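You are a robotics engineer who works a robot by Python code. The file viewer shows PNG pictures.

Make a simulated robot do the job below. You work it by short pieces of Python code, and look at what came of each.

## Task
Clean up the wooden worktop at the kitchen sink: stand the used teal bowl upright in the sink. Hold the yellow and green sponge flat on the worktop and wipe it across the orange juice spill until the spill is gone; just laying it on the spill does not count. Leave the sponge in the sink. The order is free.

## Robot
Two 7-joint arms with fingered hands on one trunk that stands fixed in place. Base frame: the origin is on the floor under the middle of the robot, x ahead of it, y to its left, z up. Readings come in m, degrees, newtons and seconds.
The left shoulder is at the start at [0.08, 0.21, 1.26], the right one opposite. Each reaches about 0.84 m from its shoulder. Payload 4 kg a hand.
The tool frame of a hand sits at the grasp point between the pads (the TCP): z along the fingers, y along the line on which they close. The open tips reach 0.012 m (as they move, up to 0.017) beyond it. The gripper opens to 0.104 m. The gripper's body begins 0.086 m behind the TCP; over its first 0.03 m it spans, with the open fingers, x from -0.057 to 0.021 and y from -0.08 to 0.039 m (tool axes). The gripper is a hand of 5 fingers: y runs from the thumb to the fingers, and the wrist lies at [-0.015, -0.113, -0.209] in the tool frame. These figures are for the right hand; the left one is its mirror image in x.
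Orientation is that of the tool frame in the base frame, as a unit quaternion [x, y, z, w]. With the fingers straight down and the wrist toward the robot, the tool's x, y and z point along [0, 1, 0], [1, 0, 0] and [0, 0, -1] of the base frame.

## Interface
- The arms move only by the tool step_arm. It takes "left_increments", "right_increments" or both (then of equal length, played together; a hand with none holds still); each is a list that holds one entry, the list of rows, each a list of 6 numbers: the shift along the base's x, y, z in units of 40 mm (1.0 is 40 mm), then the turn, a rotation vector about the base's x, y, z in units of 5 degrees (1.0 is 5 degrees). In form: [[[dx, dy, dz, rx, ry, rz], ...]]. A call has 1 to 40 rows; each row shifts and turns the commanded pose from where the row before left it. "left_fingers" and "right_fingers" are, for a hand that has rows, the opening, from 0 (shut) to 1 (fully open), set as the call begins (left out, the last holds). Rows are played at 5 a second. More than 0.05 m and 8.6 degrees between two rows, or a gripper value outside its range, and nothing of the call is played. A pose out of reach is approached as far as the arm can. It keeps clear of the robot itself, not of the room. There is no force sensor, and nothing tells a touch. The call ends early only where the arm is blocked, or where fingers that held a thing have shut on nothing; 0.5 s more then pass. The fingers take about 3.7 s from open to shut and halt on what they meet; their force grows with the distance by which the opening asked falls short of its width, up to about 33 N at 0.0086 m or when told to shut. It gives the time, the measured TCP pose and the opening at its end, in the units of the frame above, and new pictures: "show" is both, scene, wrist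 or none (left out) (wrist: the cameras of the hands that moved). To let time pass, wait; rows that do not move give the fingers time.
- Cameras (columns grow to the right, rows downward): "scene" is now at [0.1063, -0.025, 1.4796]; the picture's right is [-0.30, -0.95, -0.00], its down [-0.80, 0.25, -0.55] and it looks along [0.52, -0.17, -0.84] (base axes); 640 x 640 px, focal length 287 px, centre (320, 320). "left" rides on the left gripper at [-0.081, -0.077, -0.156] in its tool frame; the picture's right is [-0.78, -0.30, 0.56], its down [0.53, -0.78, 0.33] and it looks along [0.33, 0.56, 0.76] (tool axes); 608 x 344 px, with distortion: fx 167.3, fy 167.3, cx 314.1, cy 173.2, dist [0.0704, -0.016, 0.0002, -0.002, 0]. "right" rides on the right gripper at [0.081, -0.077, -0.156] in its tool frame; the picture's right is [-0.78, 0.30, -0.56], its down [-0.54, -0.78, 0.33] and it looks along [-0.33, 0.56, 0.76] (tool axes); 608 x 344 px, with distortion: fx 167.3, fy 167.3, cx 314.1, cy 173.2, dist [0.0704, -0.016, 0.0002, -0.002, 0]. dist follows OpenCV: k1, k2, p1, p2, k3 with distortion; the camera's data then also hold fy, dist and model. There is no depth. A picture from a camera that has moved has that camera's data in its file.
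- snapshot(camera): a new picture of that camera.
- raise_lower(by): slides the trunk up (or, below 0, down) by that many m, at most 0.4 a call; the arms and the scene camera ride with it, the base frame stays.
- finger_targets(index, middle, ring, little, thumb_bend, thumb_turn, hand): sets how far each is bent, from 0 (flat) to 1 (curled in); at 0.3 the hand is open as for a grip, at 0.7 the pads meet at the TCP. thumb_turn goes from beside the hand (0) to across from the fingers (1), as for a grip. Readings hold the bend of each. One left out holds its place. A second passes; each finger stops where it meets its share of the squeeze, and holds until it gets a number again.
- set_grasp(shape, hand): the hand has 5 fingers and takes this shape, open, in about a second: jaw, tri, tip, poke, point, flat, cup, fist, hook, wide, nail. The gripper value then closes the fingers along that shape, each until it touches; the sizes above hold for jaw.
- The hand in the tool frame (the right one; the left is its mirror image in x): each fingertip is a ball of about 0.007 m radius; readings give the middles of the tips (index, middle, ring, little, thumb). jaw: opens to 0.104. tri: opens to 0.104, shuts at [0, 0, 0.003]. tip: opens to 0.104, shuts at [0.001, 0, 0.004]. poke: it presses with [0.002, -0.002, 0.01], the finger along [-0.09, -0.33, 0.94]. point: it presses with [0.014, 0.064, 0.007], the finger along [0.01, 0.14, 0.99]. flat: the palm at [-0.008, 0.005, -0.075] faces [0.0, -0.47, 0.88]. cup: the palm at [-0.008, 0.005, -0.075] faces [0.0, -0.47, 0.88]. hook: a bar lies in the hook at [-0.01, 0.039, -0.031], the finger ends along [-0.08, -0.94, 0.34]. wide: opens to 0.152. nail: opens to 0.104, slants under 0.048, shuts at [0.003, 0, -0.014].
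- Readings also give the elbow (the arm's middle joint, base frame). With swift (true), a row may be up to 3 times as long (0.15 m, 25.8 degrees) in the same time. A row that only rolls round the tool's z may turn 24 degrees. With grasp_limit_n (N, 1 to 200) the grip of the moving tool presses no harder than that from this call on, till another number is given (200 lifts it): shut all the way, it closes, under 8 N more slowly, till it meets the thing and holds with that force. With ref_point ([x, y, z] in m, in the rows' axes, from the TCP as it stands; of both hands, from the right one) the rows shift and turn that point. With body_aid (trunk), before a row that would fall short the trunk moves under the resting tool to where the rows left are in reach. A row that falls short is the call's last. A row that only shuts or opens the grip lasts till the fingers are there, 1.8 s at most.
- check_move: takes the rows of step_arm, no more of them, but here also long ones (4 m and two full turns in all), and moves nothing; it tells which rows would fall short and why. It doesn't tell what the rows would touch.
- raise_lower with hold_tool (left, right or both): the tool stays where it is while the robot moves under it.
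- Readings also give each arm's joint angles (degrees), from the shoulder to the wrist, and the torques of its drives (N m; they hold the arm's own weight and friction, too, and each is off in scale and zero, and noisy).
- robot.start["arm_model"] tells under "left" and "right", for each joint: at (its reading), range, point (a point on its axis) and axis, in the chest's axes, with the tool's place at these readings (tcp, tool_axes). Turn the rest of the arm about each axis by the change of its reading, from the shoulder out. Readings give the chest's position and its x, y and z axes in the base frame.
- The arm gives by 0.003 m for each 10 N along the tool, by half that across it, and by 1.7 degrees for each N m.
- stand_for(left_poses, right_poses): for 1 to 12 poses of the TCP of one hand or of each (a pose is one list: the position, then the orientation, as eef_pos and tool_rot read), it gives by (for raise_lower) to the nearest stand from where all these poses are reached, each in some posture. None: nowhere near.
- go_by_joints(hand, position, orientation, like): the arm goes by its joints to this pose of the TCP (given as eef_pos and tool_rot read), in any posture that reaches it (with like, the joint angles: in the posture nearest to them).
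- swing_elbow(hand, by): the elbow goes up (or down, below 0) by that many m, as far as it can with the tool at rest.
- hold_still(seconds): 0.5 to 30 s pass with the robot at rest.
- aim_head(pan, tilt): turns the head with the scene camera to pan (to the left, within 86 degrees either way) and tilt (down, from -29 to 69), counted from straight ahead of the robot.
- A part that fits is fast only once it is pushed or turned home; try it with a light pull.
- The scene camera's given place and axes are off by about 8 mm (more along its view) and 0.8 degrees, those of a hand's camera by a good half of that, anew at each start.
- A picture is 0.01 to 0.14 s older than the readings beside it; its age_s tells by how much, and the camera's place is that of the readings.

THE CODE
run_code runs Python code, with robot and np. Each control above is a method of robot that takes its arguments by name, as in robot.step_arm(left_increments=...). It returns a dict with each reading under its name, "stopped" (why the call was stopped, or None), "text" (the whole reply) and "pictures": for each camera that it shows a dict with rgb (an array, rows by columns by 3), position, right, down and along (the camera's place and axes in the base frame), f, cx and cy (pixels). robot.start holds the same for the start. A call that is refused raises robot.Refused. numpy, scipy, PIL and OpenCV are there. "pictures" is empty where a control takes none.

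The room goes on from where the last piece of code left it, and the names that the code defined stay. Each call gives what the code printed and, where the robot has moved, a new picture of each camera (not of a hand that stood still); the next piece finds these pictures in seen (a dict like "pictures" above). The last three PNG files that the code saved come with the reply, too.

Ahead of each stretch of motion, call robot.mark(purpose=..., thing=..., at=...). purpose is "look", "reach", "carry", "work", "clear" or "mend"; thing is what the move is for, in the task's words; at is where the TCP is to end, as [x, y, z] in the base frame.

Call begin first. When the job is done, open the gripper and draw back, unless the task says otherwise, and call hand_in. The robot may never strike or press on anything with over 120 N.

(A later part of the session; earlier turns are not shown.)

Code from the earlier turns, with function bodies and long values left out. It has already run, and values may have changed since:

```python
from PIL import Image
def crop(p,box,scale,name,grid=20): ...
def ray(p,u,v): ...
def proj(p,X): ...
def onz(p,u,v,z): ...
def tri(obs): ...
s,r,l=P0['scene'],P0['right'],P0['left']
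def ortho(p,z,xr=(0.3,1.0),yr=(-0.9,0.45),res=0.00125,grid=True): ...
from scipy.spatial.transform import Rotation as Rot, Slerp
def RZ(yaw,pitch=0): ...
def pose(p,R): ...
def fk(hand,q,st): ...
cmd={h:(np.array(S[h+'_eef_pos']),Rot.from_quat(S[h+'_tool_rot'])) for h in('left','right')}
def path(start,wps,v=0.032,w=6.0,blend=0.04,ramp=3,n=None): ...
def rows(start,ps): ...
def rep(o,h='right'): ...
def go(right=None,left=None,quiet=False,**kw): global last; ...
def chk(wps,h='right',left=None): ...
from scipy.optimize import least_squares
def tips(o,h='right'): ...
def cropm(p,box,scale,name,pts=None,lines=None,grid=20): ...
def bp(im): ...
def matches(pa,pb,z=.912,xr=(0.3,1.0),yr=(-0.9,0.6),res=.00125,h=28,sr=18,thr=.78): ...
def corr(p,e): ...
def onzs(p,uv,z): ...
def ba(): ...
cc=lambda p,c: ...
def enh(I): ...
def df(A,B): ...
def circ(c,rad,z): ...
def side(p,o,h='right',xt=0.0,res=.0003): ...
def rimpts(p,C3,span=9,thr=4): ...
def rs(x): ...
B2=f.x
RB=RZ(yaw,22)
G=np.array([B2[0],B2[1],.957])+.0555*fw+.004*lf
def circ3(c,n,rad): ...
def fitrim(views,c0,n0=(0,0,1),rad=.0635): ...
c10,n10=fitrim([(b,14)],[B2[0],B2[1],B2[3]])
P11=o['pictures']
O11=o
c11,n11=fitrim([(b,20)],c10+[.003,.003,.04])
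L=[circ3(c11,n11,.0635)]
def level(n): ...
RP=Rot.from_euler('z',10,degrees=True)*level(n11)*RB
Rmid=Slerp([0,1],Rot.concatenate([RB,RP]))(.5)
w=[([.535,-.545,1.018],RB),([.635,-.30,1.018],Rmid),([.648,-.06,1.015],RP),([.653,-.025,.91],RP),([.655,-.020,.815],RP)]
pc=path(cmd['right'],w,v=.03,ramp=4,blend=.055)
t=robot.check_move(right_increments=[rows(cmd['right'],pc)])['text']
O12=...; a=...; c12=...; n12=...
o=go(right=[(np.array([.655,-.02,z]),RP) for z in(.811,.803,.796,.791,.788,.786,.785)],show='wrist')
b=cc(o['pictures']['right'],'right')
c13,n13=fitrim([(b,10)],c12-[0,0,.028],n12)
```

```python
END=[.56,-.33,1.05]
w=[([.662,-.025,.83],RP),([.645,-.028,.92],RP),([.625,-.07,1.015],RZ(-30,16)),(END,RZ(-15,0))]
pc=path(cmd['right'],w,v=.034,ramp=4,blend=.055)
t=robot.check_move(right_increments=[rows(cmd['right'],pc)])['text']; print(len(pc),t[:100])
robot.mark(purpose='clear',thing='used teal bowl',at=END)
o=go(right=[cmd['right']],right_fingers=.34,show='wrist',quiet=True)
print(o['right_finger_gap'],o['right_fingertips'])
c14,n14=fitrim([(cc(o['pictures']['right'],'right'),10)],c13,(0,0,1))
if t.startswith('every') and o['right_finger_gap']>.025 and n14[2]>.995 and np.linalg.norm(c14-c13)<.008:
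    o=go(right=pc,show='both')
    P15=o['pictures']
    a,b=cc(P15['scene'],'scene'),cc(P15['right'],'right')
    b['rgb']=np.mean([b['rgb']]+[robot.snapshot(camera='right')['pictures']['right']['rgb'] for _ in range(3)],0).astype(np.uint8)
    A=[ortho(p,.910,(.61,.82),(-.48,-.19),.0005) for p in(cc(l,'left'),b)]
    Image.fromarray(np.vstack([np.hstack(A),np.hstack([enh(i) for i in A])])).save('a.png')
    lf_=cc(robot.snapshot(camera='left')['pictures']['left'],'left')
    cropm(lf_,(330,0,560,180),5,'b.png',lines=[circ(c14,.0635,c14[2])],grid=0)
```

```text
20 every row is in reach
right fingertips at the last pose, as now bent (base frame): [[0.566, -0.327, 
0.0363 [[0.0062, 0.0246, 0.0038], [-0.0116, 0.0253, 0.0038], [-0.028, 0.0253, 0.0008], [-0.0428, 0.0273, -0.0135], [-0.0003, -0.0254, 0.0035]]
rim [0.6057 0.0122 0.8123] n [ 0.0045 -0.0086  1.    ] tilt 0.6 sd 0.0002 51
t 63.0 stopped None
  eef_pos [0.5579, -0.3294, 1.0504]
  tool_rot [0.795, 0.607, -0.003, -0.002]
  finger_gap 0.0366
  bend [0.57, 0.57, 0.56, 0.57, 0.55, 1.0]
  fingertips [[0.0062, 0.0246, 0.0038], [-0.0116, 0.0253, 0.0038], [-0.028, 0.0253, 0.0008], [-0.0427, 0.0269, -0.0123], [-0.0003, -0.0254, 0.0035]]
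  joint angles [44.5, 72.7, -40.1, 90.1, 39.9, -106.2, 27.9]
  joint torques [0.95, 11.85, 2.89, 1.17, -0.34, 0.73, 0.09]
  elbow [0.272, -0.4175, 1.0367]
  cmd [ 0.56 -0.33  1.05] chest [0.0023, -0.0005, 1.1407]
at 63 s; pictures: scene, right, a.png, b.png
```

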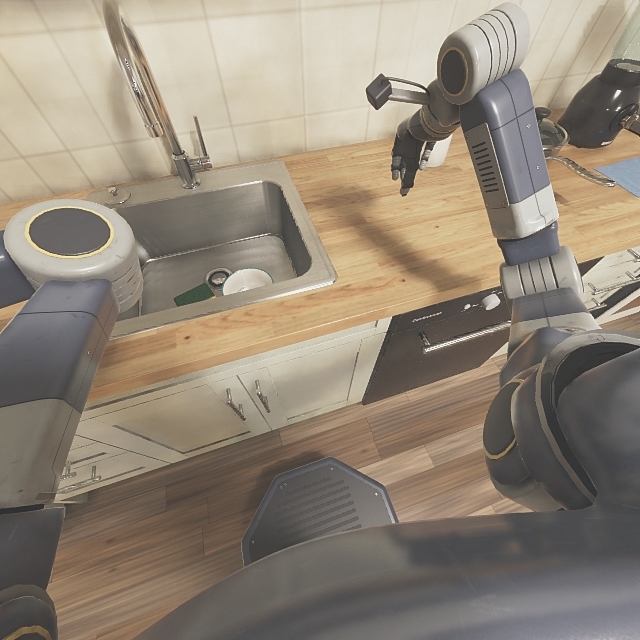

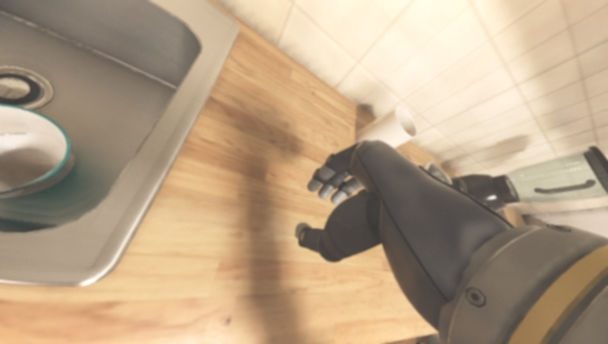

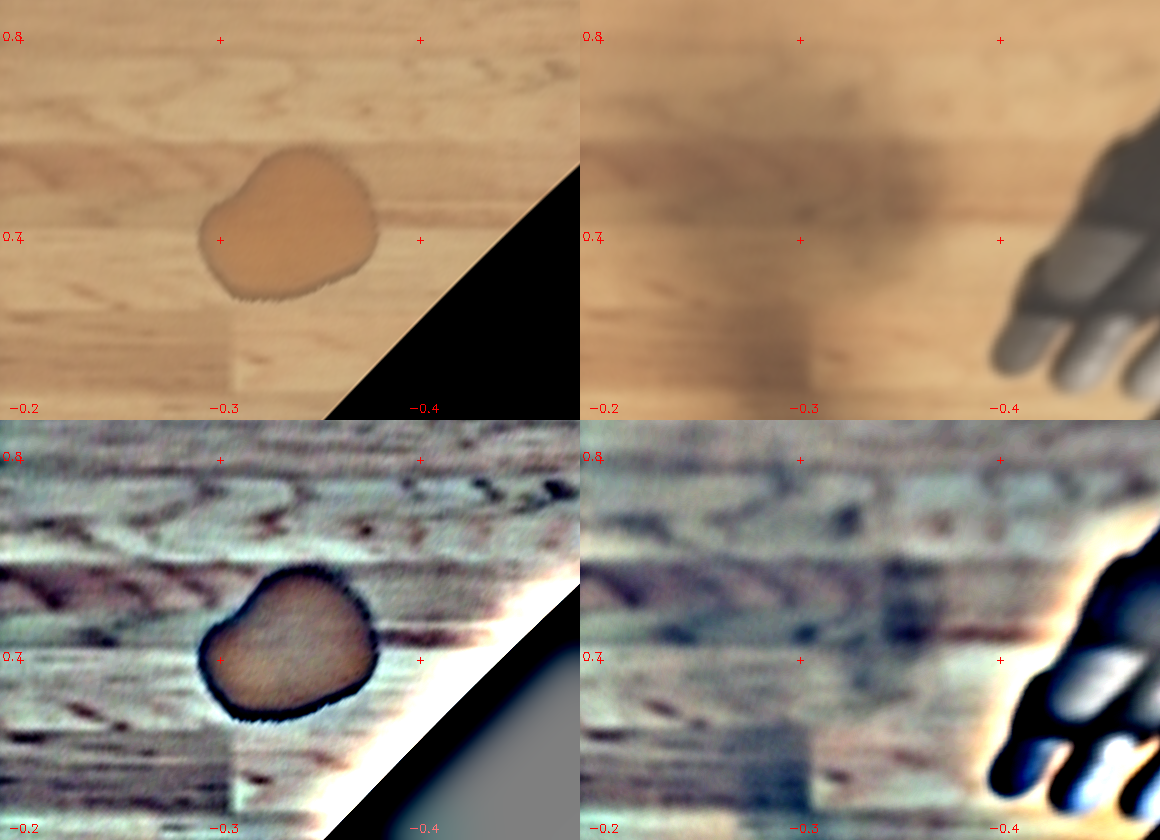

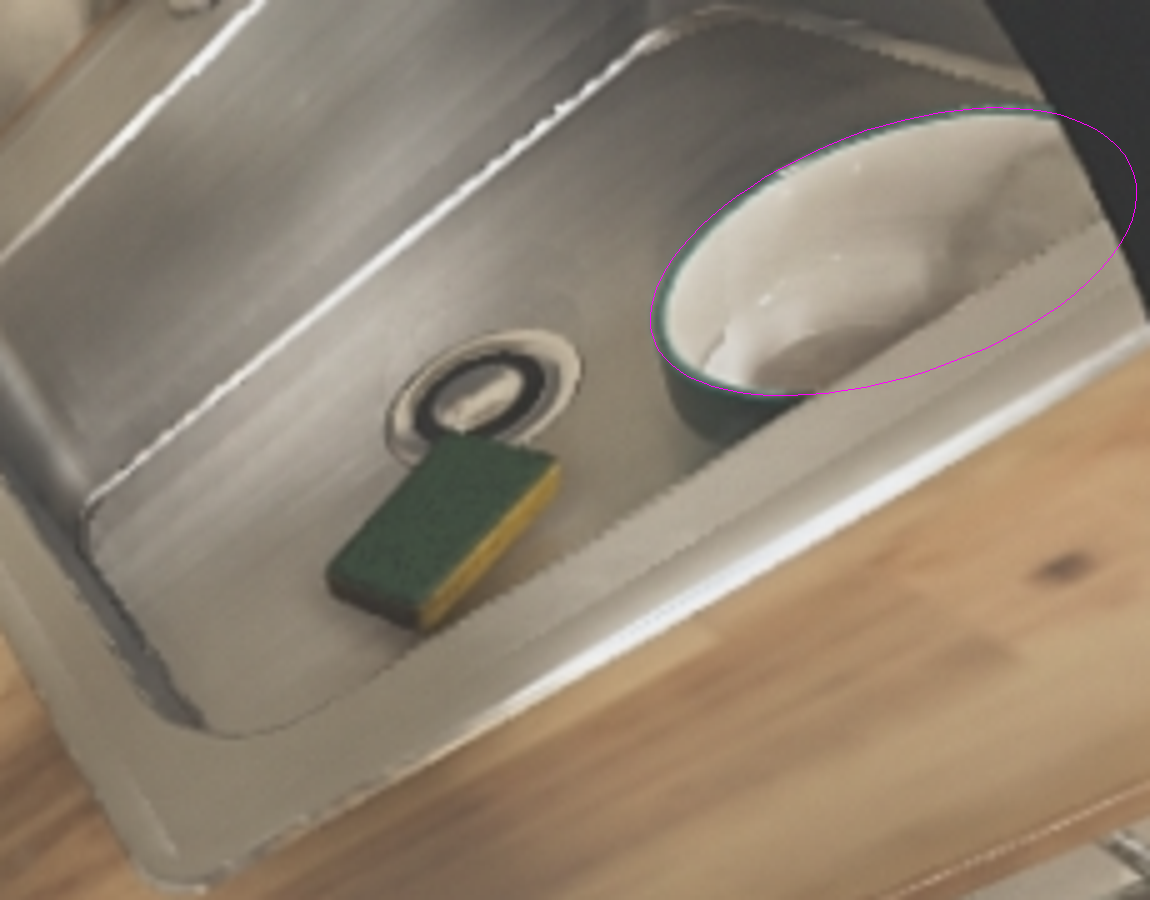

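Request:
hand_in()

```text
Handed in.
```

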